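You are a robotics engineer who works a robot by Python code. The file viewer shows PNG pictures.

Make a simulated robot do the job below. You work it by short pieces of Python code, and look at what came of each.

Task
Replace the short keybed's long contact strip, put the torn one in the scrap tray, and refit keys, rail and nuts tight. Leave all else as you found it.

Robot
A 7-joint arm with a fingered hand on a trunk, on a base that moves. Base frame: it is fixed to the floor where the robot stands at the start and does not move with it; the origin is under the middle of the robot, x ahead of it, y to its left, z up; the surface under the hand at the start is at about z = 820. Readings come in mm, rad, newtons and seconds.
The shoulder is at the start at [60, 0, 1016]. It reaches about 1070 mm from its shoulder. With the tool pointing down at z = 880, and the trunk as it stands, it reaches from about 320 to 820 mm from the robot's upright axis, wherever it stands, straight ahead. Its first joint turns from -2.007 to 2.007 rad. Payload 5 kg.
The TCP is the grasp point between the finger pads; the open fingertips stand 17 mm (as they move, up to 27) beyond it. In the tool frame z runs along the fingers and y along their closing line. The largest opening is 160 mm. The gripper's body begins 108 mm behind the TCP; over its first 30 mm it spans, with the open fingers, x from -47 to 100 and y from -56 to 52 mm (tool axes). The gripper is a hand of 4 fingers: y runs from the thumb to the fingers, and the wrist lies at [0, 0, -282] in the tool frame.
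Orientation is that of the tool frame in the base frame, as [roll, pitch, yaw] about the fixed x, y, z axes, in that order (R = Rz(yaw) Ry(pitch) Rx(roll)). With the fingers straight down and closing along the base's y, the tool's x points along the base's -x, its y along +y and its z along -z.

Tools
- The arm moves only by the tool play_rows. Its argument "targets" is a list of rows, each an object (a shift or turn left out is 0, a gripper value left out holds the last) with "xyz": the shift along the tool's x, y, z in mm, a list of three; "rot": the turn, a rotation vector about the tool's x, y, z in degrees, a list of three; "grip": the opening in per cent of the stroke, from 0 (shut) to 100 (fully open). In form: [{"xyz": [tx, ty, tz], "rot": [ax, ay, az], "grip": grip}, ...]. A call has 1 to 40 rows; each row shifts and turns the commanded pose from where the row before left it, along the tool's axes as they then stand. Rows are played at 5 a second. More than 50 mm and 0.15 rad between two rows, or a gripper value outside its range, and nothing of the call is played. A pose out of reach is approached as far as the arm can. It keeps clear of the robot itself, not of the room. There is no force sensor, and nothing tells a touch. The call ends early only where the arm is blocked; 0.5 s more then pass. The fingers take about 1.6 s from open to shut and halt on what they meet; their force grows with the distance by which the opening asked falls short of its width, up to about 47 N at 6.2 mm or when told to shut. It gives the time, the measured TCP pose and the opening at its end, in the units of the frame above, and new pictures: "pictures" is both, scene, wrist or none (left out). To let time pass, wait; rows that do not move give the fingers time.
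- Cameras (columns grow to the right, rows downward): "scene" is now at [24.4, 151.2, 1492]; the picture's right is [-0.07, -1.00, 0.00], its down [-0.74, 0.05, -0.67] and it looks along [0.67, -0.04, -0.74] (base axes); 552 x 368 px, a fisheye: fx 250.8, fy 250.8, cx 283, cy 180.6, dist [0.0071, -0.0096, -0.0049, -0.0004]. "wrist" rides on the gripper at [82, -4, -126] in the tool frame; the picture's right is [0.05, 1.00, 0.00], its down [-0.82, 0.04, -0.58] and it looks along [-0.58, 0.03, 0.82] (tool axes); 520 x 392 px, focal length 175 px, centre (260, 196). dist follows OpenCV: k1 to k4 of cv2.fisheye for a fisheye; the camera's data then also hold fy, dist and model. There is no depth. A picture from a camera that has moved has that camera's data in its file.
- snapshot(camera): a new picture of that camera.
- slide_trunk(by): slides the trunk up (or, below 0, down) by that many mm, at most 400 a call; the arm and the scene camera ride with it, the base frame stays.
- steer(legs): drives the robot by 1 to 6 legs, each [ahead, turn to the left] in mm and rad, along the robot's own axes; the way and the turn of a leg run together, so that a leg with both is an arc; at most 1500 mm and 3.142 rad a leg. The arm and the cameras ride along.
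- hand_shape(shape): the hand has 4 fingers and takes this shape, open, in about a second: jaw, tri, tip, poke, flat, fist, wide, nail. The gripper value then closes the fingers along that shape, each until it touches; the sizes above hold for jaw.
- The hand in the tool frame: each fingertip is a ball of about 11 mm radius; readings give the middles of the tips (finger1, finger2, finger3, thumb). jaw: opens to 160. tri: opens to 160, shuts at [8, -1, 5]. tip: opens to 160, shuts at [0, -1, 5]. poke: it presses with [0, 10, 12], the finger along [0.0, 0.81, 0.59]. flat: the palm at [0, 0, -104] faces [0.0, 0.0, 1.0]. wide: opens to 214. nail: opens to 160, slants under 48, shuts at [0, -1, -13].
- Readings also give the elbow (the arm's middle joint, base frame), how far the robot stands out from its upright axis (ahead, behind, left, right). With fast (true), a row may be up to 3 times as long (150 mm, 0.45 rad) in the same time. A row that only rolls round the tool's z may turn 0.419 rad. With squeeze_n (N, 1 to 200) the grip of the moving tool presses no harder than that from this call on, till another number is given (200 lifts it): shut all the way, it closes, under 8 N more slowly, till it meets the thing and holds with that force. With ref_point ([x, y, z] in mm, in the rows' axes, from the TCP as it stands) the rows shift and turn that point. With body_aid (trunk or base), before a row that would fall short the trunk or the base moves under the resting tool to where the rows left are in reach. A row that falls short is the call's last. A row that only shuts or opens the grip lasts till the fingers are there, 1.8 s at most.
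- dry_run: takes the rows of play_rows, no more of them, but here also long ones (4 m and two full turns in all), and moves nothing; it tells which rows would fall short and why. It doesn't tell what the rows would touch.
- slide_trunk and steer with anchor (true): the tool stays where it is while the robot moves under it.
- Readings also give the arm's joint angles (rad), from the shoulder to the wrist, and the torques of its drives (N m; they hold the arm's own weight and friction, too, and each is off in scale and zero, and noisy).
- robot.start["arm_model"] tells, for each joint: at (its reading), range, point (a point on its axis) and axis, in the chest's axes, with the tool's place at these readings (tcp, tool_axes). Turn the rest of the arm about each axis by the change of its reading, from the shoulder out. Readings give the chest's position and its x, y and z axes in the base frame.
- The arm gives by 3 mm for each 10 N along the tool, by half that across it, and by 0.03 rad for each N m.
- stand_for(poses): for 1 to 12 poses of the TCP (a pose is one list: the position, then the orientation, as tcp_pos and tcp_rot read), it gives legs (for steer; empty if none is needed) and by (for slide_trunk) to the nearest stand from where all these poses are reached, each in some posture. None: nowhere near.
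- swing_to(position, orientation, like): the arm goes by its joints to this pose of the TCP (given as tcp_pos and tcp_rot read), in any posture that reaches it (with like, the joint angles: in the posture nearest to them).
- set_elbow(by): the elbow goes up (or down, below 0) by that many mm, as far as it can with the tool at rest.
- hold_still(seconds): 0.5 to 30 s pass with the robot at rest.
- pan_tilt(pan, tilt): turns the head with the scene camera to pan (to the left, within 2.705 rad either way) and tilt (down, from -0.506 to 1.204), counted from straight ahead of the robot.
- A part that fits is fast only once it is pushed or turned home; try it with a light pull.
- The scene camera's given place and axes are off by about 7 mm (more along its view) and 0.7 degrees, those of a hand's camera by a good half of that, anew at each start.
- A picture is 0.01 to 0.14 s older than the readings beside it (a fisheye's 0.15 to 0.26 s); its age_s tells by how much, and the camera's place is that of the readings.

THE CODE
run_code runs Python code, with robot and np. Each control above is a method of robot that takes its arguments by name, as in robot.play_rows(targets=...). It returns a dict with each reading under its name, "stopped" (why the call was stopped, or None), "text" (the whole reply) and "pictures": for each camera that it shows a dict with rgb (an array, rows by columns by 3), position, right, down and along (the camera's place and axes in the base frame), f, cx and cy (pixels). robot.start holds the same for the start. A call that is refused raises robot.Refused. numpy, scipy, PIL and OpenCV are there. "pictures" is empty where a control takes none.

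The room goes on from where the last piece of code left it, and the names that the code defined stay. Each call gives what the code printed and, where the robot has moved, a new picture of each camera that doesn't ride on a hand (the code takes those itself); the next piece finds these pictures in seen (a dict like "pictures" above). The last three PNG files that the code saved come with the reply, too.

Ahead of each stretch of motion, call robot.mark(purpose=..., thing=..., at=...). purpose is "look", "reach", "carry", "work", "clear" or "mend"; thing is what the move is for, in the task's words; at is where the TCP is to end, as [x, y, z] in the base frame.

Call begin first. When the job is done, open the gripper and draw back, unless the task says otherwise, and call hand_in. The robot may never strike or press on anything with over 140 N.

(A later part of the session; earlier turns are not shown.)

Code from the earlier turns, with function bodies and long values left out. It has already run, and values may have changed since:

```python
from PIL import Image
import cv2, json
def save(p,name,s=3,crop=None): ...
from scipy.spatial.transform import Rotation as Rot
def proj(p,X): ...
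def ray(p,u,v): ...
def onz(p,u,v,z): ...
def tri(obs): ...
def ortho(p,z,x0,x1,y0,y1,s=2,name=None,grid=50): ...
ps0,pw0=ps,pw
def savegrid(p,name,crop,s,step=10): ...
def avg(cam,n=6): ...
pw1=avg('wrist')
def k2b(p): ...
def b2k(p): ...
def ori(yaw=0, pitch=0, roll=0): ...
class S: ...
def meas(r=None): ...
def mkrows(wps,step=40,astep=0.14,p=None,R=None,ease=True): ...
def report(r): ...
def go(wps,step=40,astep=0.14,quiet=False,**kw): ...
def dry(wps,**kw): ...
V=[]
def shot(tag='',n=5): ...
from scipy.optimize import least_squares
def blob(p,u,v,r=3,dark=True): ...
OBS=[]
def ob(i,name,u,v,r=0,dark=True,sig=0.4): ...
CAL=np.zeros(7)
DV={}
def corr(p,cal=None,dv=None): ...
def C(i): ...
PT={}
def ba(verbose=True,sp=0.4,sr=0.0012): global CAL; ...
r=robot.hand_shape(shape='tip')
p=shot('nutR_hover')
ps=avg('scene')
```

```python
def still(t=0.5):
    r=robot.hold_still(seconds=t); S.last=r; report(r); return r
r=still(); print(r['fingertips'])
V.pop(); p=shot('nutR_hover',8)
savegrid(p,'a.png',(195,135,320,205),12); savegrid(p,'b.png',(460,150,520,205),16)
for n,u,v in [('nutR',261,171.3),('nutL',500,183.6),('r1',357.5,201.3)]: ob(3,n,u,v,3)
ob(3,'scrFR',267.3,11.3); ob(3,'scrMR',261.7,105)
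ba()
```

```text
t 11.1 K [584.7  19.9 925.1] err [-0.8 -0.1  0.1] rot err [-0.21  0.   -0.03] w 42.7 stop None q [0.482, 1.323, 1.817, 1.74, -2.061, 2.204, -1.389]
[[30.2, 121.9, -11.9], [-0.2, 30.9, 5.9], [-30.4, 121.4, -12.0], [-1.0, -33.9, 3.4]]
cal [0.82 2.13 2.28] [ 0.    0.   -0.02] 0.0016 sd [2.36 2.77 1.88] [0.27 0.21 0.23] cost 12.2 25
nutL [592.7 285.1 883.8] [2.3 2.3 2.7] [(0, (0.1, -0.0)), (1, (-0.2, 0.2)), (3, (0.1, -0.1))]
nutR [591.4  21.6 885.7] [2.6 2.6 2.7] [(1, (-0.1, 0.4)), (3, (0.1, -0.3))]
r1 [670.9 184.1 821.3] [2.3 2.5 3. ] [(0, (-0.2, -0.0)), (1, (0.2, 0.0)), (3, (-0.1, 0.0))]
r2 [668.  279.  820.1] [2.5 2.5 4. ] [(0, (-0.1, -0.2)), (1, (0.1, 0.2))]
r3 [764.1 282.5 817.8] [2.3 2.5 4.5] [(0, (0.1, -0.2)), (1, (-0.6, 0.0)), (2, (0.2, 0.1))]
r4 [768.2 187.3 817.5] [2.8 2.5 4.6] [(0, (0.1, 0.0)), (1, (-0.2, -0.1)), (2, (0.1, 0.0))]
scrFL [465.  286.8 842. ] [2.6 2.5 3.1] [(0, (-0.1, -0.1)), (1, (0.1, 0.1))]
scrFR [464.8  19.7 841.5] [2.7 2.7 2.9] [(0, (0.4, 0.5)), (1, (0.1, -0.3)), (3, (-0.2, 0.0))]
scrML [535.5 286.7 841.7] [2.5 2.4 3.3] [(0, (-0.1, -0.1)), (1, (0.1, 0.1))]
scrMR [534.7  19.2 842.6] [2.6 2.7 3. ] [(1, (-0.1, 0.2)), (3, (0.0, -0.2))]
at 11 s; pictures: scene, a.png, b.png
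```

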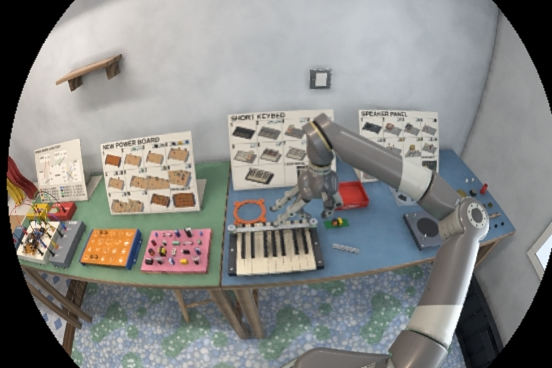

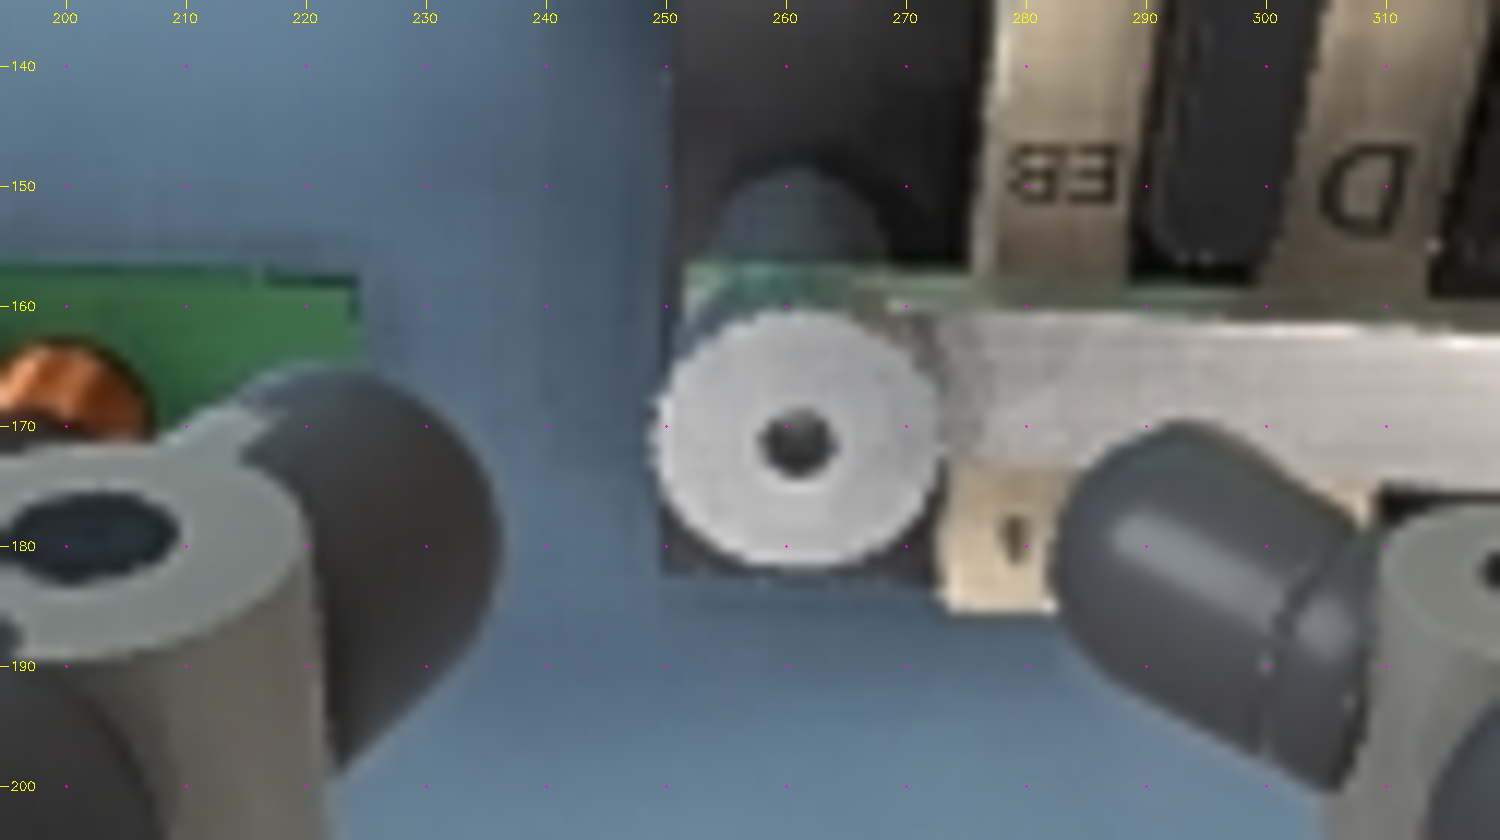

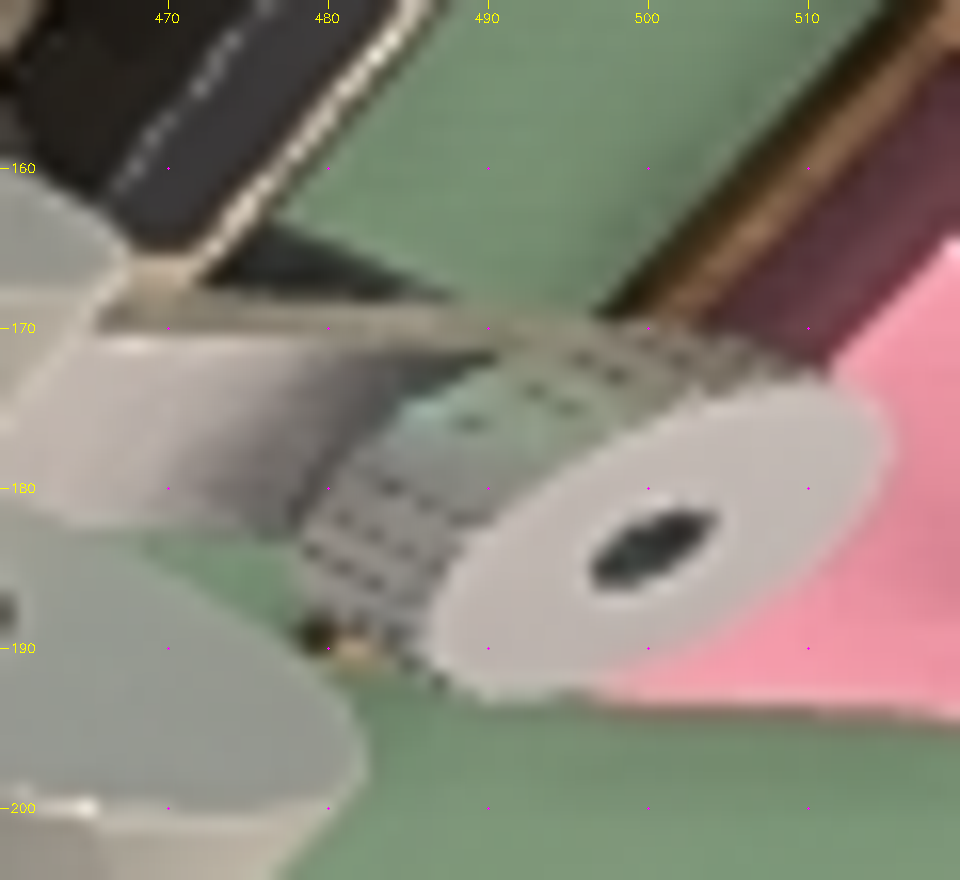

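```python
for p in V:
    Rt=p['tR']; print(p['tag'],Rt.T@(p['position']-p['tp']),(Rt.T@p['right']).round(4)*100,(Rt.T@p['down']).round(4)*100,(Rt.T@p['along']).round(4)*100)
def overlay(p,name,crop,s,curves=(),pts=(),step=10):
    savegrid(p,name,crop,s,step); im=np.array(Image.open(name))
    T=lambda uv:((np.atleast_2d(uv)-np.array(crop[:2])+0.5)*s*16).astype(np.int32)
    cols=[(255,0,0),(0,255,0),(0,128,255),(255,128,0),(255,0,255),(0,255,255)]
    for j,c in enumerate(curves): cv2.polylines(im,[T(proj(p,k2b(c)))],False,cols[j%6],1,cv2.LINE_AA,4)
    for q in pts: cv2.circle(im,tuple(int(a) for a in T(proj(p,k2b(q)))[0]),40,(255,0,0),-1,cv2.LINE_AA,4)
    Image.fromarray(im).save(name)
def circ(c,r,n=48):
    t=np.linspace(0,2*np.pi,n); return np.array(c)+r*np.stack([np.cos(t),np.sin(t),0*t],1)
def sph(p,cb,r):
    d=cb-p['position']; L=np.linalg.norm(d); d/=L; a=np.cross(d,[0,1,0.1]); a/=np.linalg.norm(a); b=np.cross(d,a)
    t=np.linspace(0,2*np.pi,48); return b2k(cb-d*r*r/L+r*np.sqrt(1-(r/L)**2)*(np.outer(np.cos(t),a)+np.outer(np.sin(t),b)))
def rect(x0,x1,y0,y1,z): return np.array([[x0,y0,z],[x1,y0,z],[x1,y1,z],[x0,y1,z],[x0,y0,z]],float)
p=C(3); nR=b2k(PT['nutR']); nL=b2k(PT['nutL'])
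tb=p['tp']+p['tips']@p['tR'].T
overlay(p,'a.png',(195,135,320,205),12,[circ(nR,12.5),circ(nR-[0,0,8],12.5),sph(p,tb[1],9.7),sph(p,tb[3],12.4),rect(nR[0]-8,nR[0]+8,nR[1]-10,nL[1]+10,873)])
overlay(p,'b.png',(460,150,520,205),16,[circ(nL,12.5),circ(nL-[0,0,8],12.5),rect(nL[0]-8,nL[0]+8,nR[1]-10,nL[1]+10,873)])
```

```text
start [  84.13   -5.05 -126.21] [ 5.12 99.87 -0.15] [-81.39   4.08 -57.96] [-57.87   3.11  81.5 ]
mid [  82.07   -4.66 -126.07] [ 5.17 99.87 -0.1 ] [-81.46   4.16 -57.85] [-57.76   3.08  81.58]
sheet2 [  81.34   -3.99 -124.45] [ 5.23 99.87  0.24] [-81.6    4.4  -57.64] [-57.58   2.82  81.71]
nutR_hover [  80.32   -4.76 -125.38] [ 5.12 99.87 -0.03] [-81.49   4.16 -57.82] [-57.73   2.98  81.6 ]
at 11 s; pictures: a.png, b.png
```

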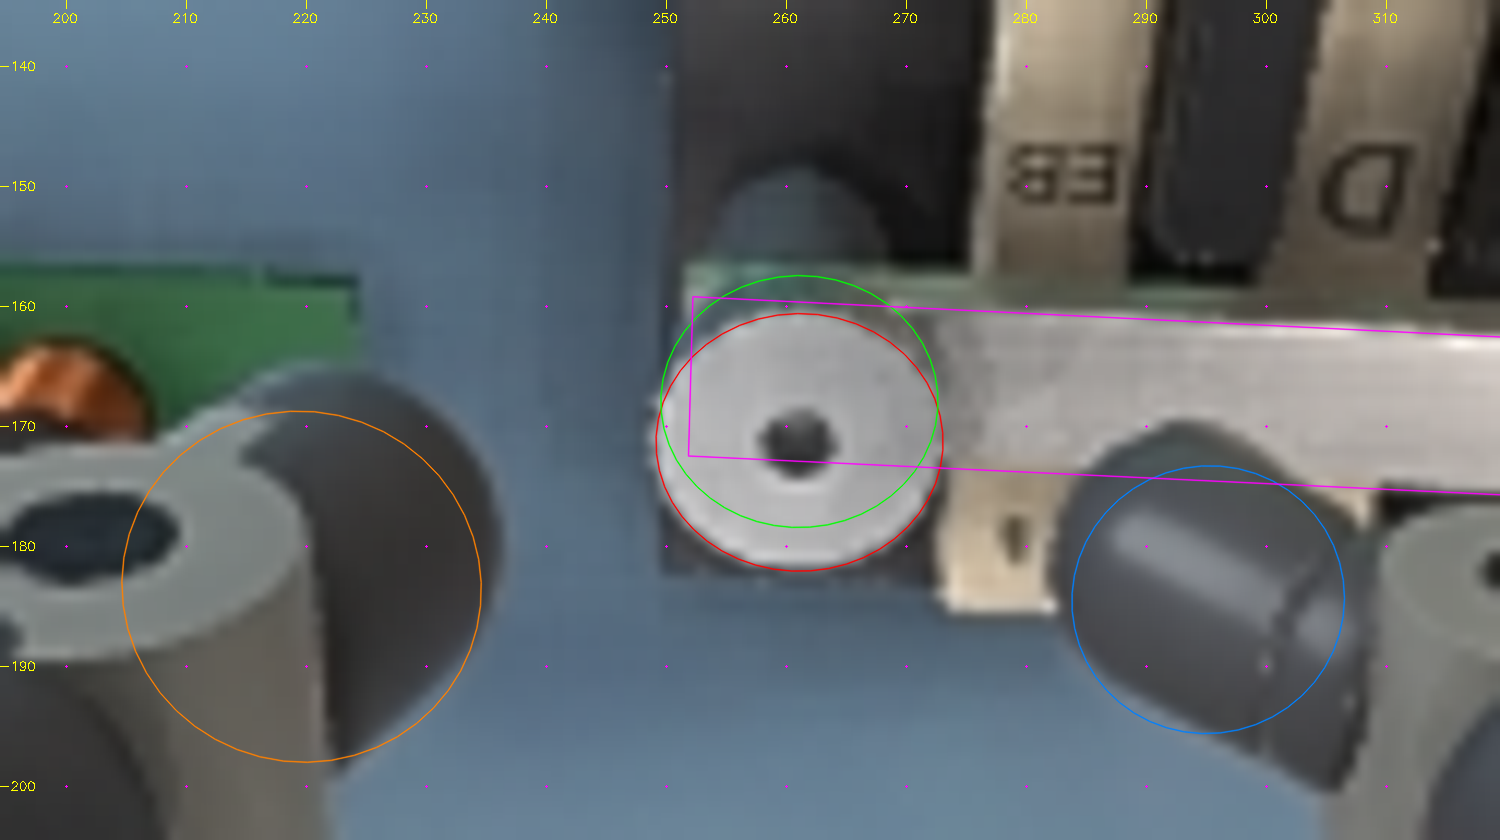

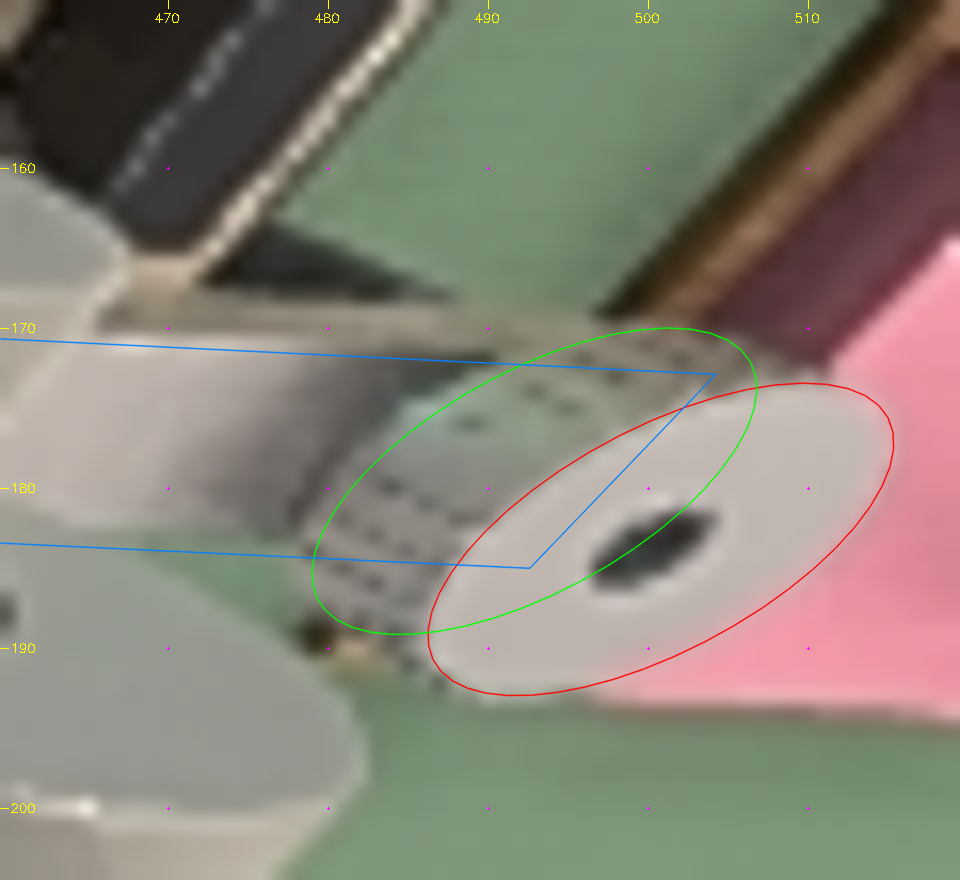

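```python
p=C(0); tb=p['tp']+np.array([[30,90.2,6.2],[0,90.2,6],[-30,90.2,6],[0,-92.6,4.3]])@p['tR'].T
overlay(p,'a.png',(130,150,185,200),18,[sph(p,tb[3],12.5)],step=5)
overlay(p,'b.png',(330,130,400,230),12,[sph(p,tb[i],10.5) for i in range(3)],step=5)
p=C(2); tb=p['tp']+np.array([[30,90.2,6.2],[0,90.2,6],[-30,90.2,6],[0,-92.6,4.3]])@p['tR'].T
overlay(p,'c.png',(330,130,400,230),12,[sph(p,tb[i],10.5) for i in range(3)],step=5)
```

```text
at 11 s; pictures: a.png, b.png, c.png
```

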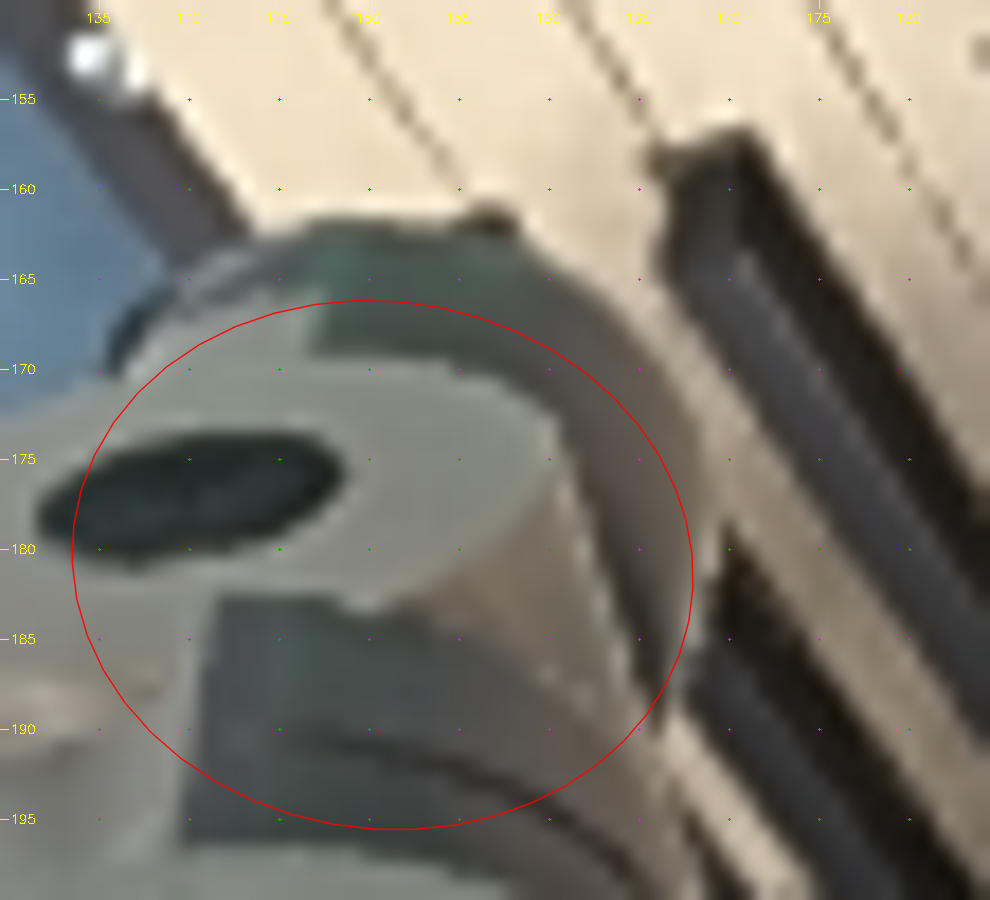

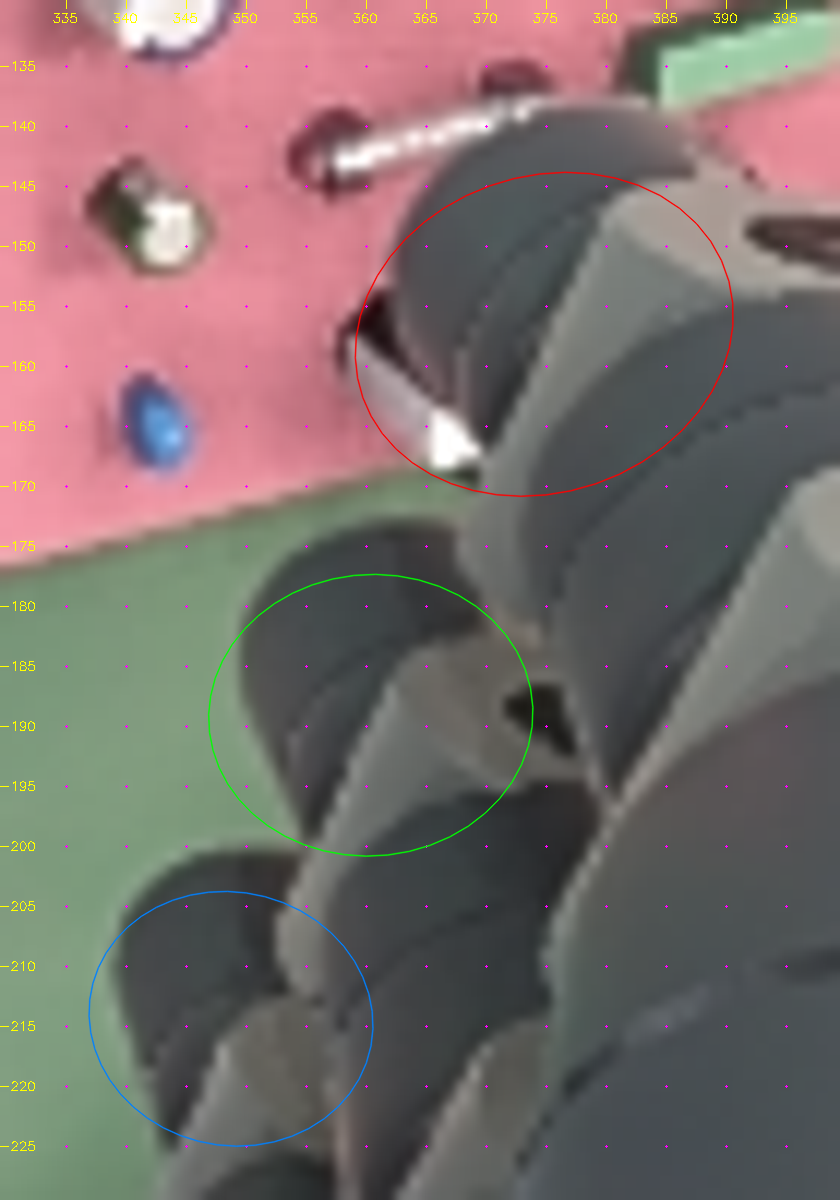

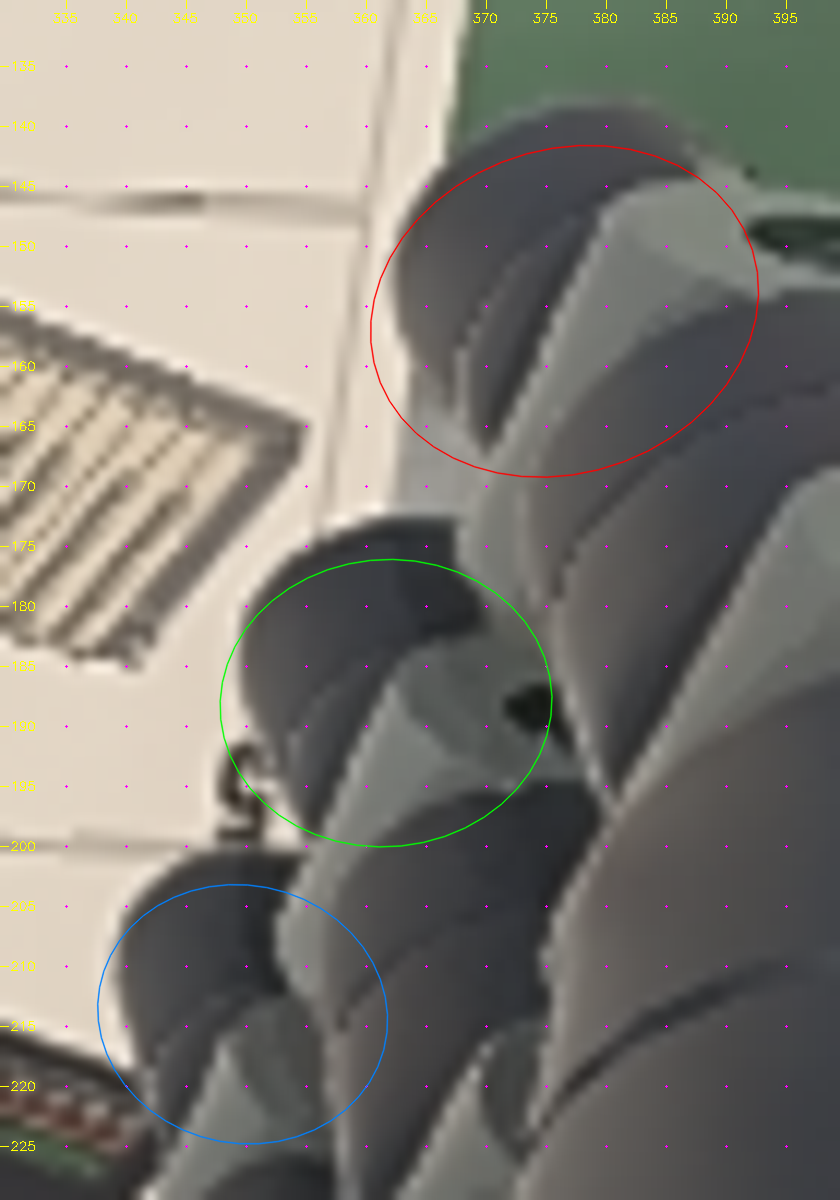

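```python
def roll(deg,grip=None,quiet=False,**kw):
    # deg>0: ccw seen from above (tool down)
    n=int(np.ceil(abs(deg)/23.5)); rows=[{'rot':[0,0,-deg/n]} for i in range(n)]
    if grip is not None: rows[0]['grip']=grip
    r=robot.play_rows(targets=rows,**kw); S.last=r
    S.R=S.R@Rot.from_euler('z',-deg,degrees=True).as_matrix()
    if r['stopped']: print('STOPPED',r['text']); S.p,S.R=meas(r)
    if not quiet: report(r)
    return r
robot.mark(purpose='reach',thing='right nut',at=list(k2b([590,21,891])))
roll(-100); p=shot('nR-100'); save(p,'a.png',3)
print(p['tR'].T@(p['position']-p['tp']))
roll(-100); p=shot('nR-200'); save(p,'b.png',3)
print(p['tR'].T@(p['position']-p['tp']))
```

```text
t 12.6 K [585.1  19.9 924.3] err [-0.4 -0.1 -0.7] rot err [ 0.09 -0.17 -0.25] w 44.0 stop None q [0.428, 1.491, 1.958, 1.742, -2.414, 2.512, 0.185]
[  81.69   -4.6  -125.55]
t 14.1 K [585.2  19.3 924.6] err [-0.3 -0.7 -0.4] rot err [-0.14 -0.13 -0.11] w 44.0 stop None q [0.417, 1.522, 1.981, 1.744, -2.494, 2.58, 1.881]
[  80.8    -3.7  -125.86]
at 14 s; pictures: scene, a.png, b.png
```

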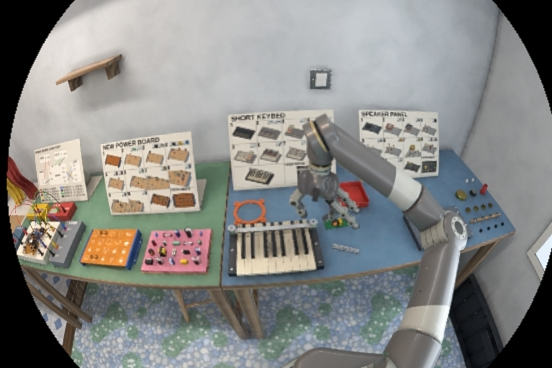

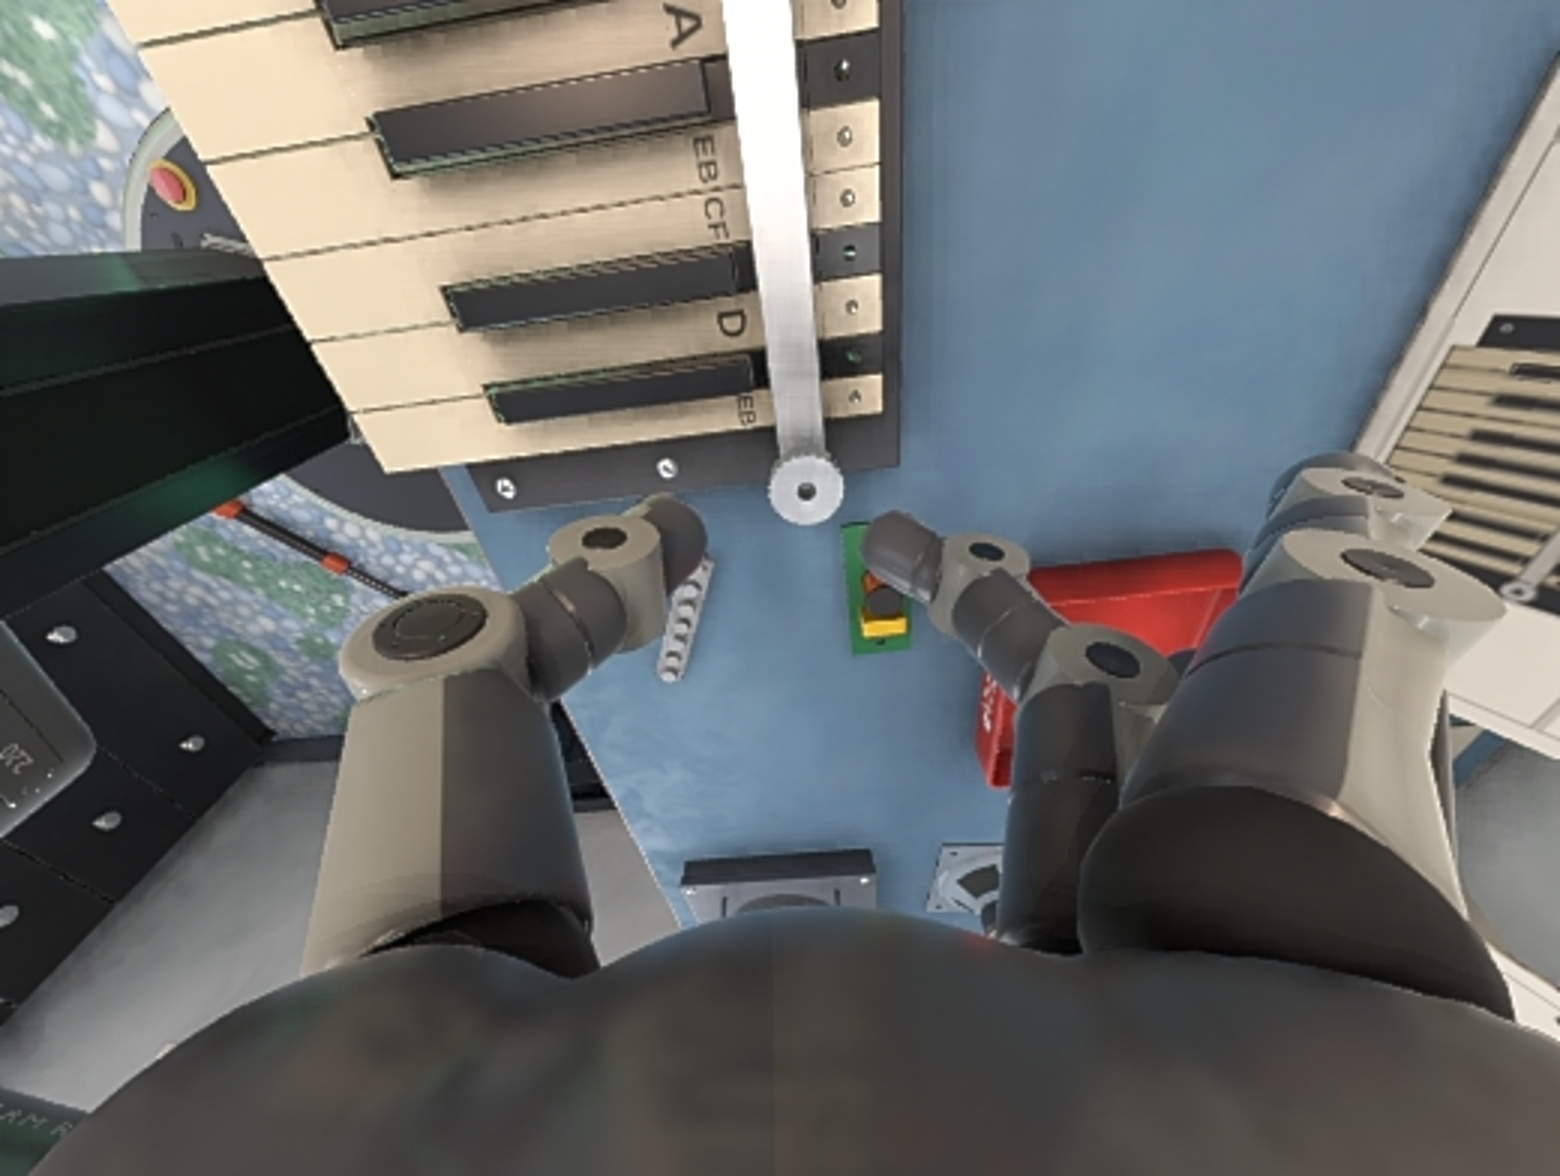

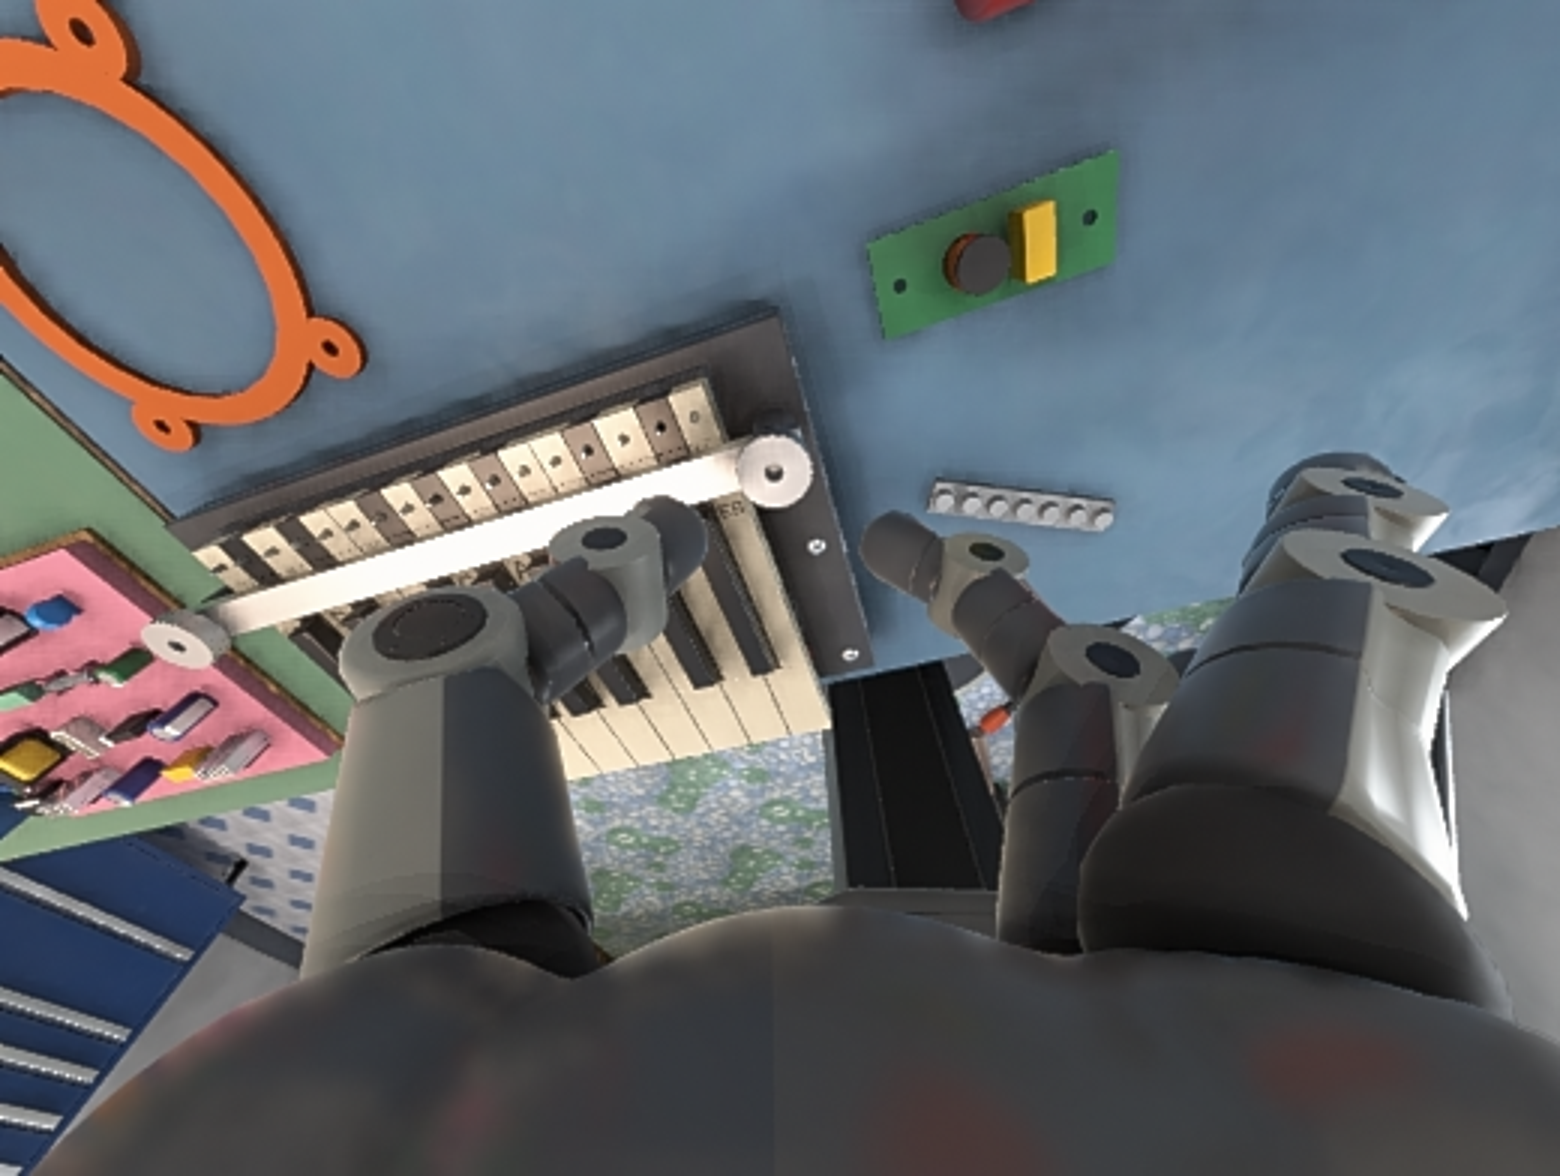

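```python
def o3(i,name,X,Y,r=0,dark=True,sig=0.4,s=3): ob(i,name,(X+0.5)/s-0.5,(Y+0.5)/s-0.5,r,dark,sig)
o3(4,'nutR',806,491,4); o3(4,'scrMR',667,468); o3(4,'scrFR',505,488)
o3(5,'nutR',773,472,4); o3(5,'nutL',176,646,3); o3(5,'scrMR',816,546); o3(5,'scrFR',850,654); o3(5,'r1',331,347,4); o3(5,'r2',163,427,4); o3(5,'r4',81,29,6)
o3(5,'g1',900,286,3); o3(5,'g2',1090,217,3); o3(3,'g2',515,503,2.5); o3(1,'g1',437,427,2.5); o3(1,'g2',312,425,2.5)
# nominal camera in tool
M0=np.stack([np.mean([p['tR'].T@p[k] for p in V],0) for k in ('right','down','along')],1); U_,_,Vt=np.linalg.svd(M0); M0=U_@Vt
c0=np.array([81.7,-4.4,-125.6])
def corr(p,cal=None,dv=None):
    cal=CAL if cal is None else cal
    tp,tR=p['tp'],p['tR']
    if dv is not None: tp=tp+dv[:3]; tR=Rot.from_rotvec(dv[3:]).as_matrix()@tR
    q=dict(p); q['position']=tp+tR@(c0+cal[:3]); M2=tR@M0@Rot.from_rotvec(cal[3:6]).as_matrix()
    q['right'],q['down'],q['along']=M2.T; q['f']=p['f']*(1+cal[6]); q['tp'],q['tR']=tp,tR; return q
CAL=np.zeros(7); DV={}
ba(sp=0.5,sr=0.002)
for i in DV: print(i,b2k(DV[i][:3]),np.degrees(b2k(DV[i][3:])))
```

```text
Traceback (most recent call last):
  File "code17", line 5, in <module>
    o3(5,'g1',900,286,3); o3(5,'g2',1090,217,3); o3(3,'g2',515,503,2.5); o3(1,'g1',437,427,2.5); o3(1,'g2',312,425,2.5)
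                                                 ~~^^^^^^^^^^^^^^^^^^^^
  File "code17", line 2, in o3
    def o3(i,name,X,Y,r=0,dark=True,sig=0.4,s=3): ob(i,name,(X+0.5)/s-0.5,(Y+0.5)/s-0.5,r,dark,sig)
                                                  ~~^^^^^^^^^^^^^^^^^^^^^^^^^^^^^^^^^^^^^^^^^^^^^^^
  File "code11", line 15, in ob
    if r: u,v=blob(V[i],u,v,r,dark)
              ~~~~^^^^^^^^^^^^^^^^^
  File "code11", line 9, in blob
    U,W=U[ok],W[ok]; a=g[W,U]; a=-a if dark else a
                       ~^^^^^
IndexError: arrays used as indices must be of integer (or boolean) type
at 14 s; pictures: none, as the robot has not moved
```

```python
o3(3,'g2',515,503,3); o3(1,'g1',437,427,2); o3(1,'g2',312,425,2)
M0=np.stack([np.mean([p['tR'].T@p[k] for p in V],0) for k in ('right','down','along')],1); U_,_,Vt=np.linalg.svd(M0); M0=U_@Vt
c0=np.array([81.7,-4.4,-125.6])
def corr(p,cal=None,dv=None):
    cal=CAL if cal is None else cal
    tp,tR=p['tp'],p['tR']
    if dv is not None: tp=tp+dv[:3]; tR=Rot.from_rotvec(dv[3:]).as_matrix()@tR
    q=dict(p); q['position']=tp+tR@(c0+cal[:3]); M2=tR@M0@Rot.from_rotvec(cal[3:6]).as_matrix()
    q['right'],q['down'],q['along']=M2.T; q['f']=p['f']*(1+cal[6]); q['tp'],q['tR']=tp,tR; return q
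CAL=np.zeros(7); DV={}
ba(sp=0.5,sr=0.002)
for i in DV: print(i,b2k(DV[i][:3]),np.degrees(b2k(DV[i][3:])),'given-fit cam',b2k(V[i]['position']-C(i)['position']))
```

```text
cal [-4.54  0.03 -2.78] [-0.18 -0.19  0.1 ] 0.001 sd [0.74 0.5  1.52] [0.13 0.11 0.12] cost 12.1 40
g1 [625.2 -39.5 827. ] [0.6 0.7 2.8] [(5, (0.3, 0.1)), (1, (0.3, 0.2))]
g2 [ 625.8 -107.6  826.7] [0.7 0.9 2.7] [(5, (-0.0, 0.1)), (3, (-0.3, -0.1)), (1, (0.2, 0.3))]
nutL [594.5 282.7 888.2] [0.6 0.9 2. ] [(0, (0.2, -0.3)), (1, (-0.4, 0.1)), (3, (0.0, -0.1)), (5, (-0.2, 0.1))]
nutR [593.   20.3 889.3] [0.4 0.4 2.1] [(1, (-0.2, 0.2)), (3, (0.0, -0.2)), (4, (-0.0, -0.1)), (5, (-0.1, -0.0))]
r1 [672.  182.  826.5] [0.6 0.8 2.3] [(0, (-0.1, -0.1)), (1, (-0.0, 0.0)), (3, (0.1, -0.0)), (5, (-0.0, -0.0))]
r2 [668.6 276.1 826.5] [0.7 1.1 2.3] [(0, (-0.2, -0.2)), (1, (0.1, 0.2)), (5, (-0.0, -0.0))]
r3 [762.2 279.3 826.3] [0.9 1.4 2.7] [(0, (0.1, -0.0)), (1, (-0.1, 0.1)), (2, (0.0, -0.0))]
r4 [765.8 185.3 826.5] [0.8 0.9 2.3] [(0, (-0.0, 0.2)), (1, (-0.0, -0.1)), (2, (0.1, -0.0)), (5, (0.0, -0.0))]
scrFL [467.9 284.4 847.5] [0.8 0.8 2.3] [(0, (-0.1, -0.1)), (1, (0.0, 0.1))]
scrFR [466.7  18.9 846.1] [0.6 0.5 2.2] [(0, (0.5, 0.2)), (1, (-0.2, -0.6)), (3, (-0.1, 0.2)), (4, (0.2, -0.2)), (5, (-0.1, 0.1))]
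scrML [537.7 284.  847.4] [0.7 1.  2.4] [(0, (-0.1, -0.1)), (1, (0.1, 0.1))]
scrMR [536.4  18.2 845.9] [0.4 0.5 2.3] [(1, (0.1, 0.1)), (3, (0.1, -0.0)), (4, (-0.1, 0.1)), (5, (0.2, -0.0))]
0 [-0.14  0.18 -0.37] [0.05 0.03 0.09] given-fit cam [-6.65  1.82 -1.84]
1 [ 0.62 -0.37  0.38] [-0.06 -0.   -0.  ] given-fit cam [-5.54 -0.06 -2.66]
2 [-0.12  0.17  0.01] [0.03 0.02 0.01] given-fit cam [-1.01  0.28 -5.68]
3 [-0.13 -0.12 -0.2 ] [-0.02 -0.02  0.02] given-fit cam [-2.99 -0.29 -2.77]
4 [ 0.08  0.14 -0.19] [ 0.01 -0.03 -0.01] given-fit cam [ 0.57  4.39 -2.64]
5 [-0.19 -0.04  0.39] [ 0.04  0.04 -0.1 ] given-fit cam [ 3.34 -1.63 -2.83]
at 14 s; pictures: none, as the robot has not moved
```

```python
p=C(5); nR=b2k(PT['nutR']); nL=b2k(PT['nutL']); print(V[5]['tips'],V[4]['tips'])
tb=p['tp']+np.array([[0,32,5.7],[0,-34.5,4.2]])@p['tR'].T
def railrect(z,w=8,e=9):
    d=(nL-nR); d[2]=0; d/=np.linalg.norm(d); n=np.array([d[1],-d[0],0]); a=nR-d*e; b=nL+d*e
    c=np.array([a+n*w,b+n*w,b-n*w,a-n*w,a+n*w]); c[:,2]=z; return c
overlay(p,'a.png',(195,125,320,205),12,[circ(nR,12.3),circ(nR-[0,0,8],12.3),sph(p,tb[0],10.5),sph(p,tb[1],12.5),railrect(877)])
p=C(2); tb=p['tp']+np.array([[30,90.2,6.2],[0,90.2,6],[-30,90.2,6],[0,-92.6,4.3]])@p['tR'].T
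im=[]
overlay(p,'b.png',(330,130,400,230),10,[sph(p,tb[i],10.5) for i in range(3)],step=5); im.append(np.array(Image.open('b.png')))
overlay(p,'b.png',(115,130,185,230),10,[sph(p,tb[3],12.5)],step=5); im.append(np.array(Image.open('b.png')))
Image.fromarray(np.hstack(im[::-1])).save('b.png')
overlay(C(5),'c.png',(40,185,110,230),20,[circ(nL,12.3),circ(nL-[0,0,8],12.3),railrect(877)])
```

```text
[[ 30.  125.3 -15.9]
 [ -0.5  33.3   5.7]
 [-30.5 125.2 -14.5]
 [ -0.5 -35.3   4. ]] [[ 30.  125.3 -15.9]
 [ -0.5  33.3   5.7]
 [-30.5 125.2 -14.5]
 [ -0.5 -35.3   4. ]]
at 14 s; pictures: a.png, b.png, c.png
```

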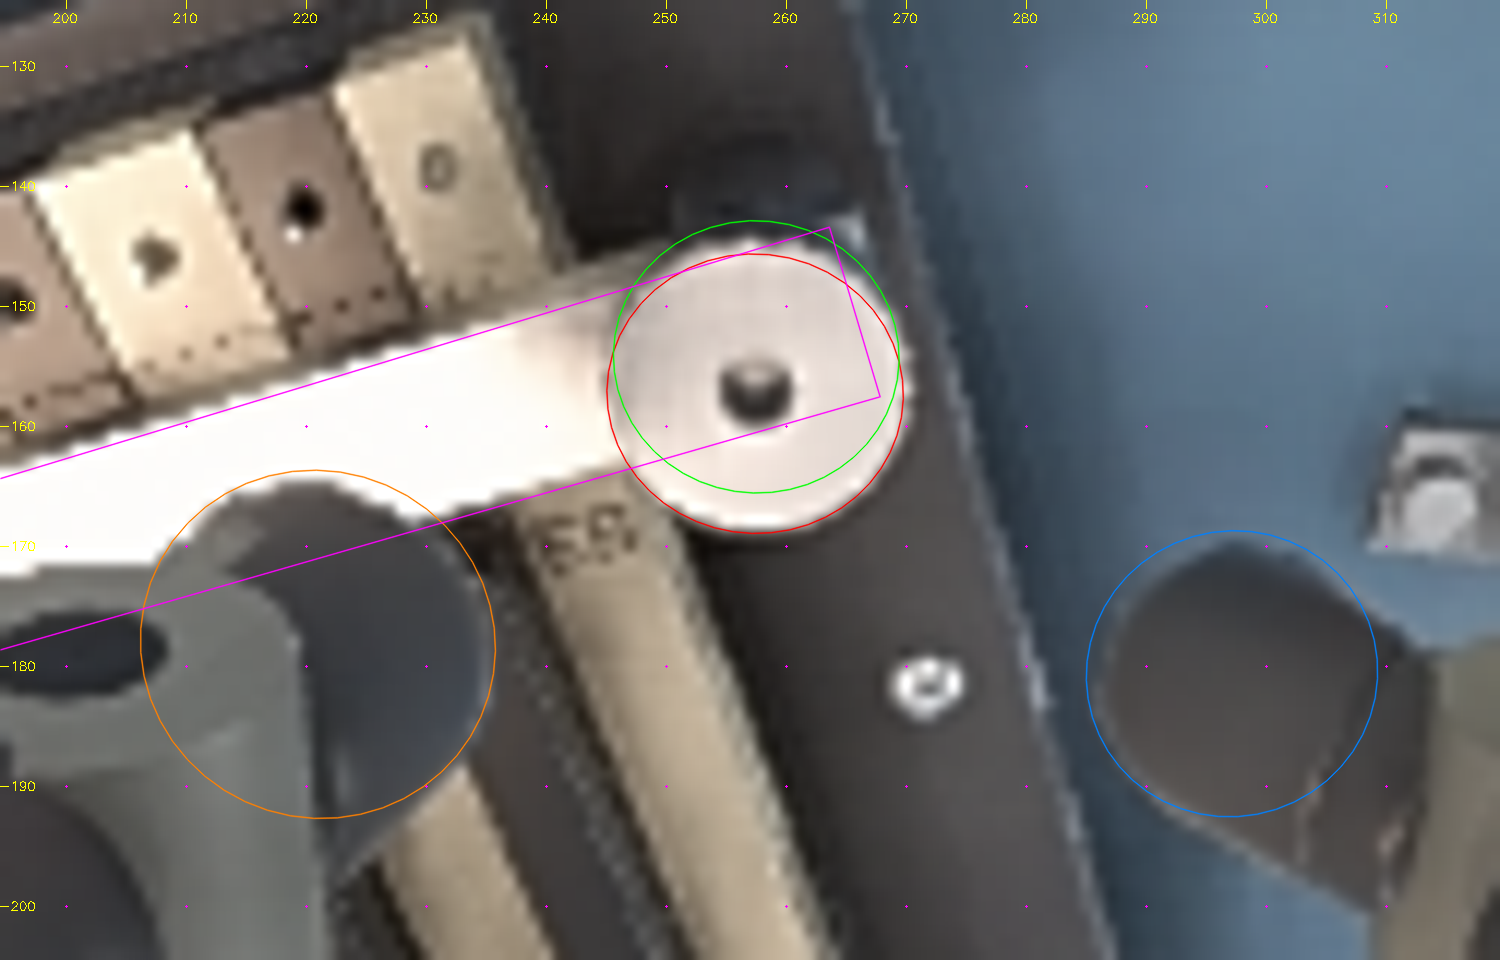

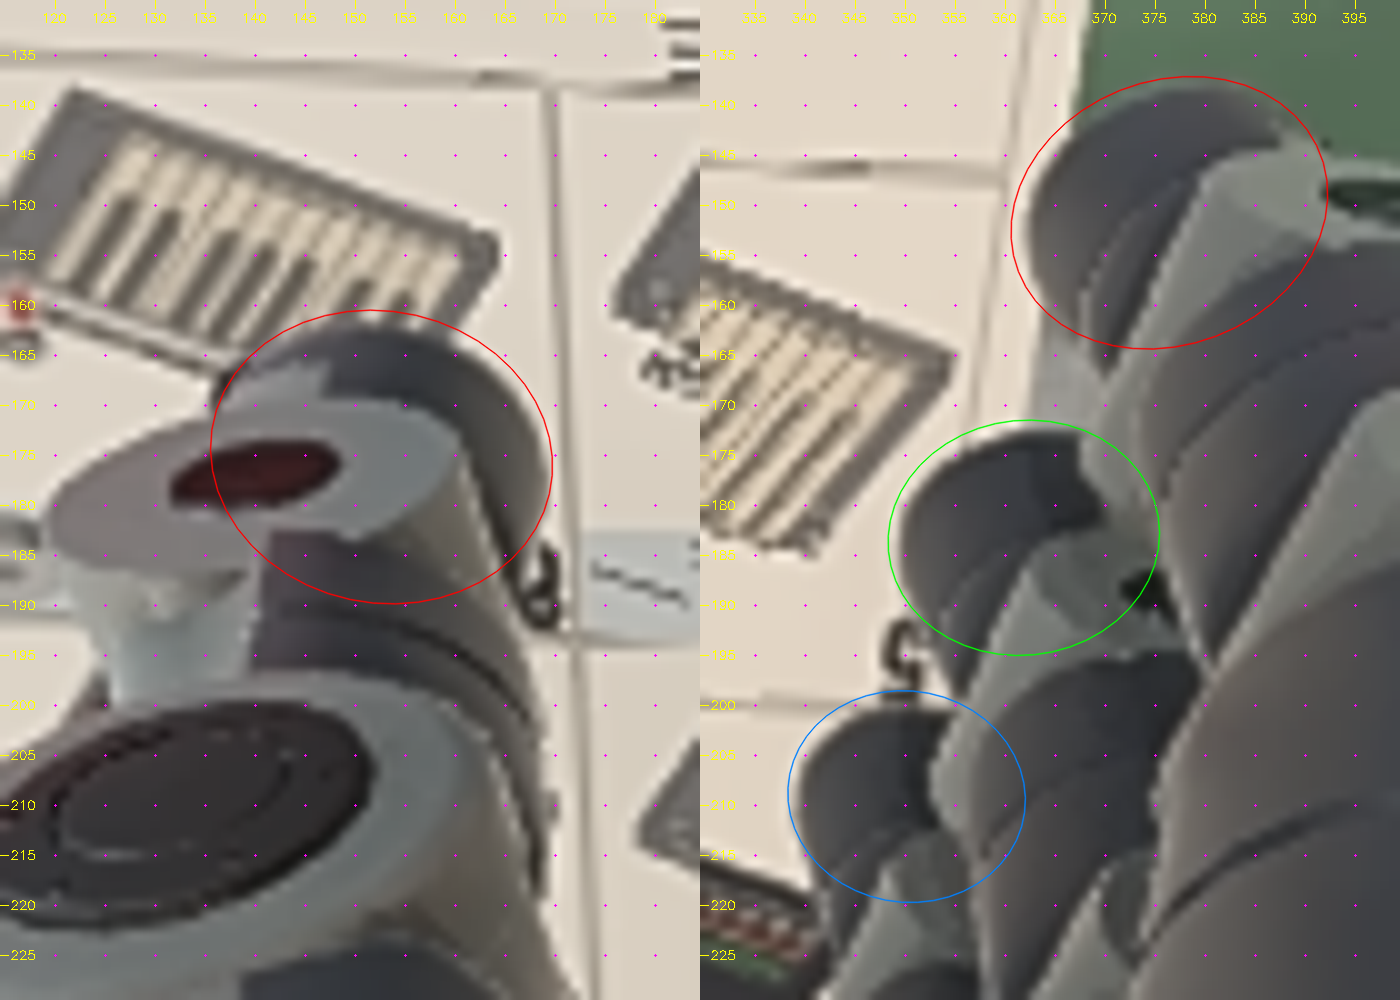

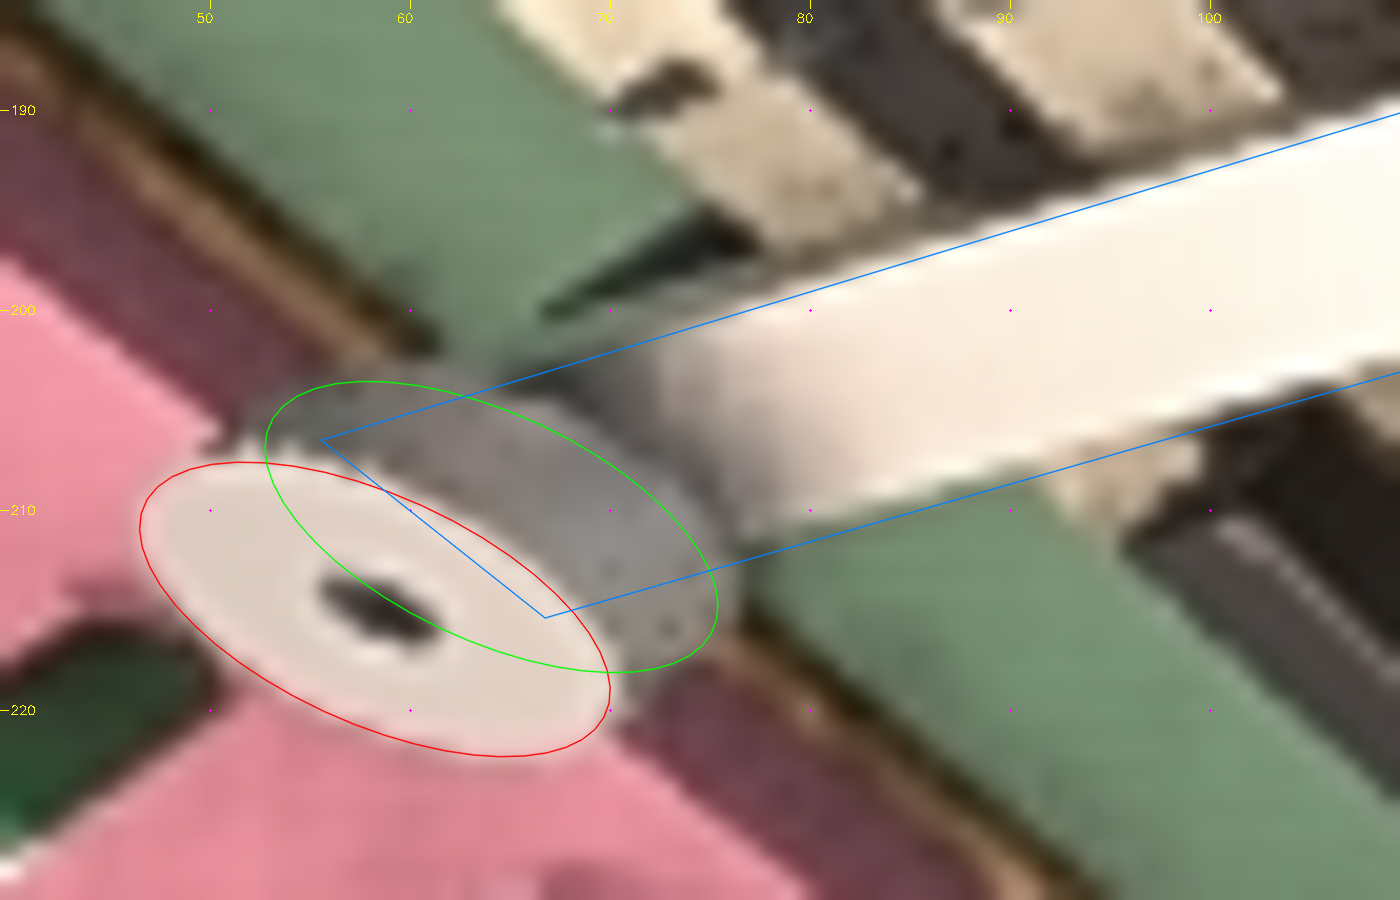

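```python
NR=np.array([593.0,20.3]); NL=np.array([594.5,282.7])
robot.mark(purpose='reach',thing='right nut',at=list(k2b([*NR,892.5])))
go([dict(p=[*NR,905],R=ori(-255)),dict(p=[*NR,892.5],step=6)])
r=robot.play_rows(targets=[{'grip':0}],squeeze_n=30); S.last=r; report(r); print(r['fingertips'],r['joint torques'])
p=shot('nR grip'); overlay(C(-1),'a.png',(195,135,320,215),12,[circ(nR,12.3),railrect(875.3)])
```

```text
t 16.5 K [593.1  21.2 891.6] err [ 0.1  0.9 -0.9] rot err [-0.02  0.09  0.11] w 44.0 stop None q [0.426, 1.538, 1.915, 1.747, -2.417, 2.449, 2.92]
t 18.4 K [593.4  21.3 891.1] err [ 0.4  1.  -1.4] rot err [-0.04  0.14  0.23] w 19.5 stop None q [0.426, 1.538, 1.913, 1.745, -2.417, 2.449, 2.918]
[[29.8, 110.6, -3.3], [0.4, 19.3, 5.6], [-30.4, 110.2, -3.3], [0.2, -19.8, 3.1]] [-0.55, -26.4, 8.89, 0.86, 0.48, 0.38, 0.19]
at 18 s; pictures: scene, a.png
```

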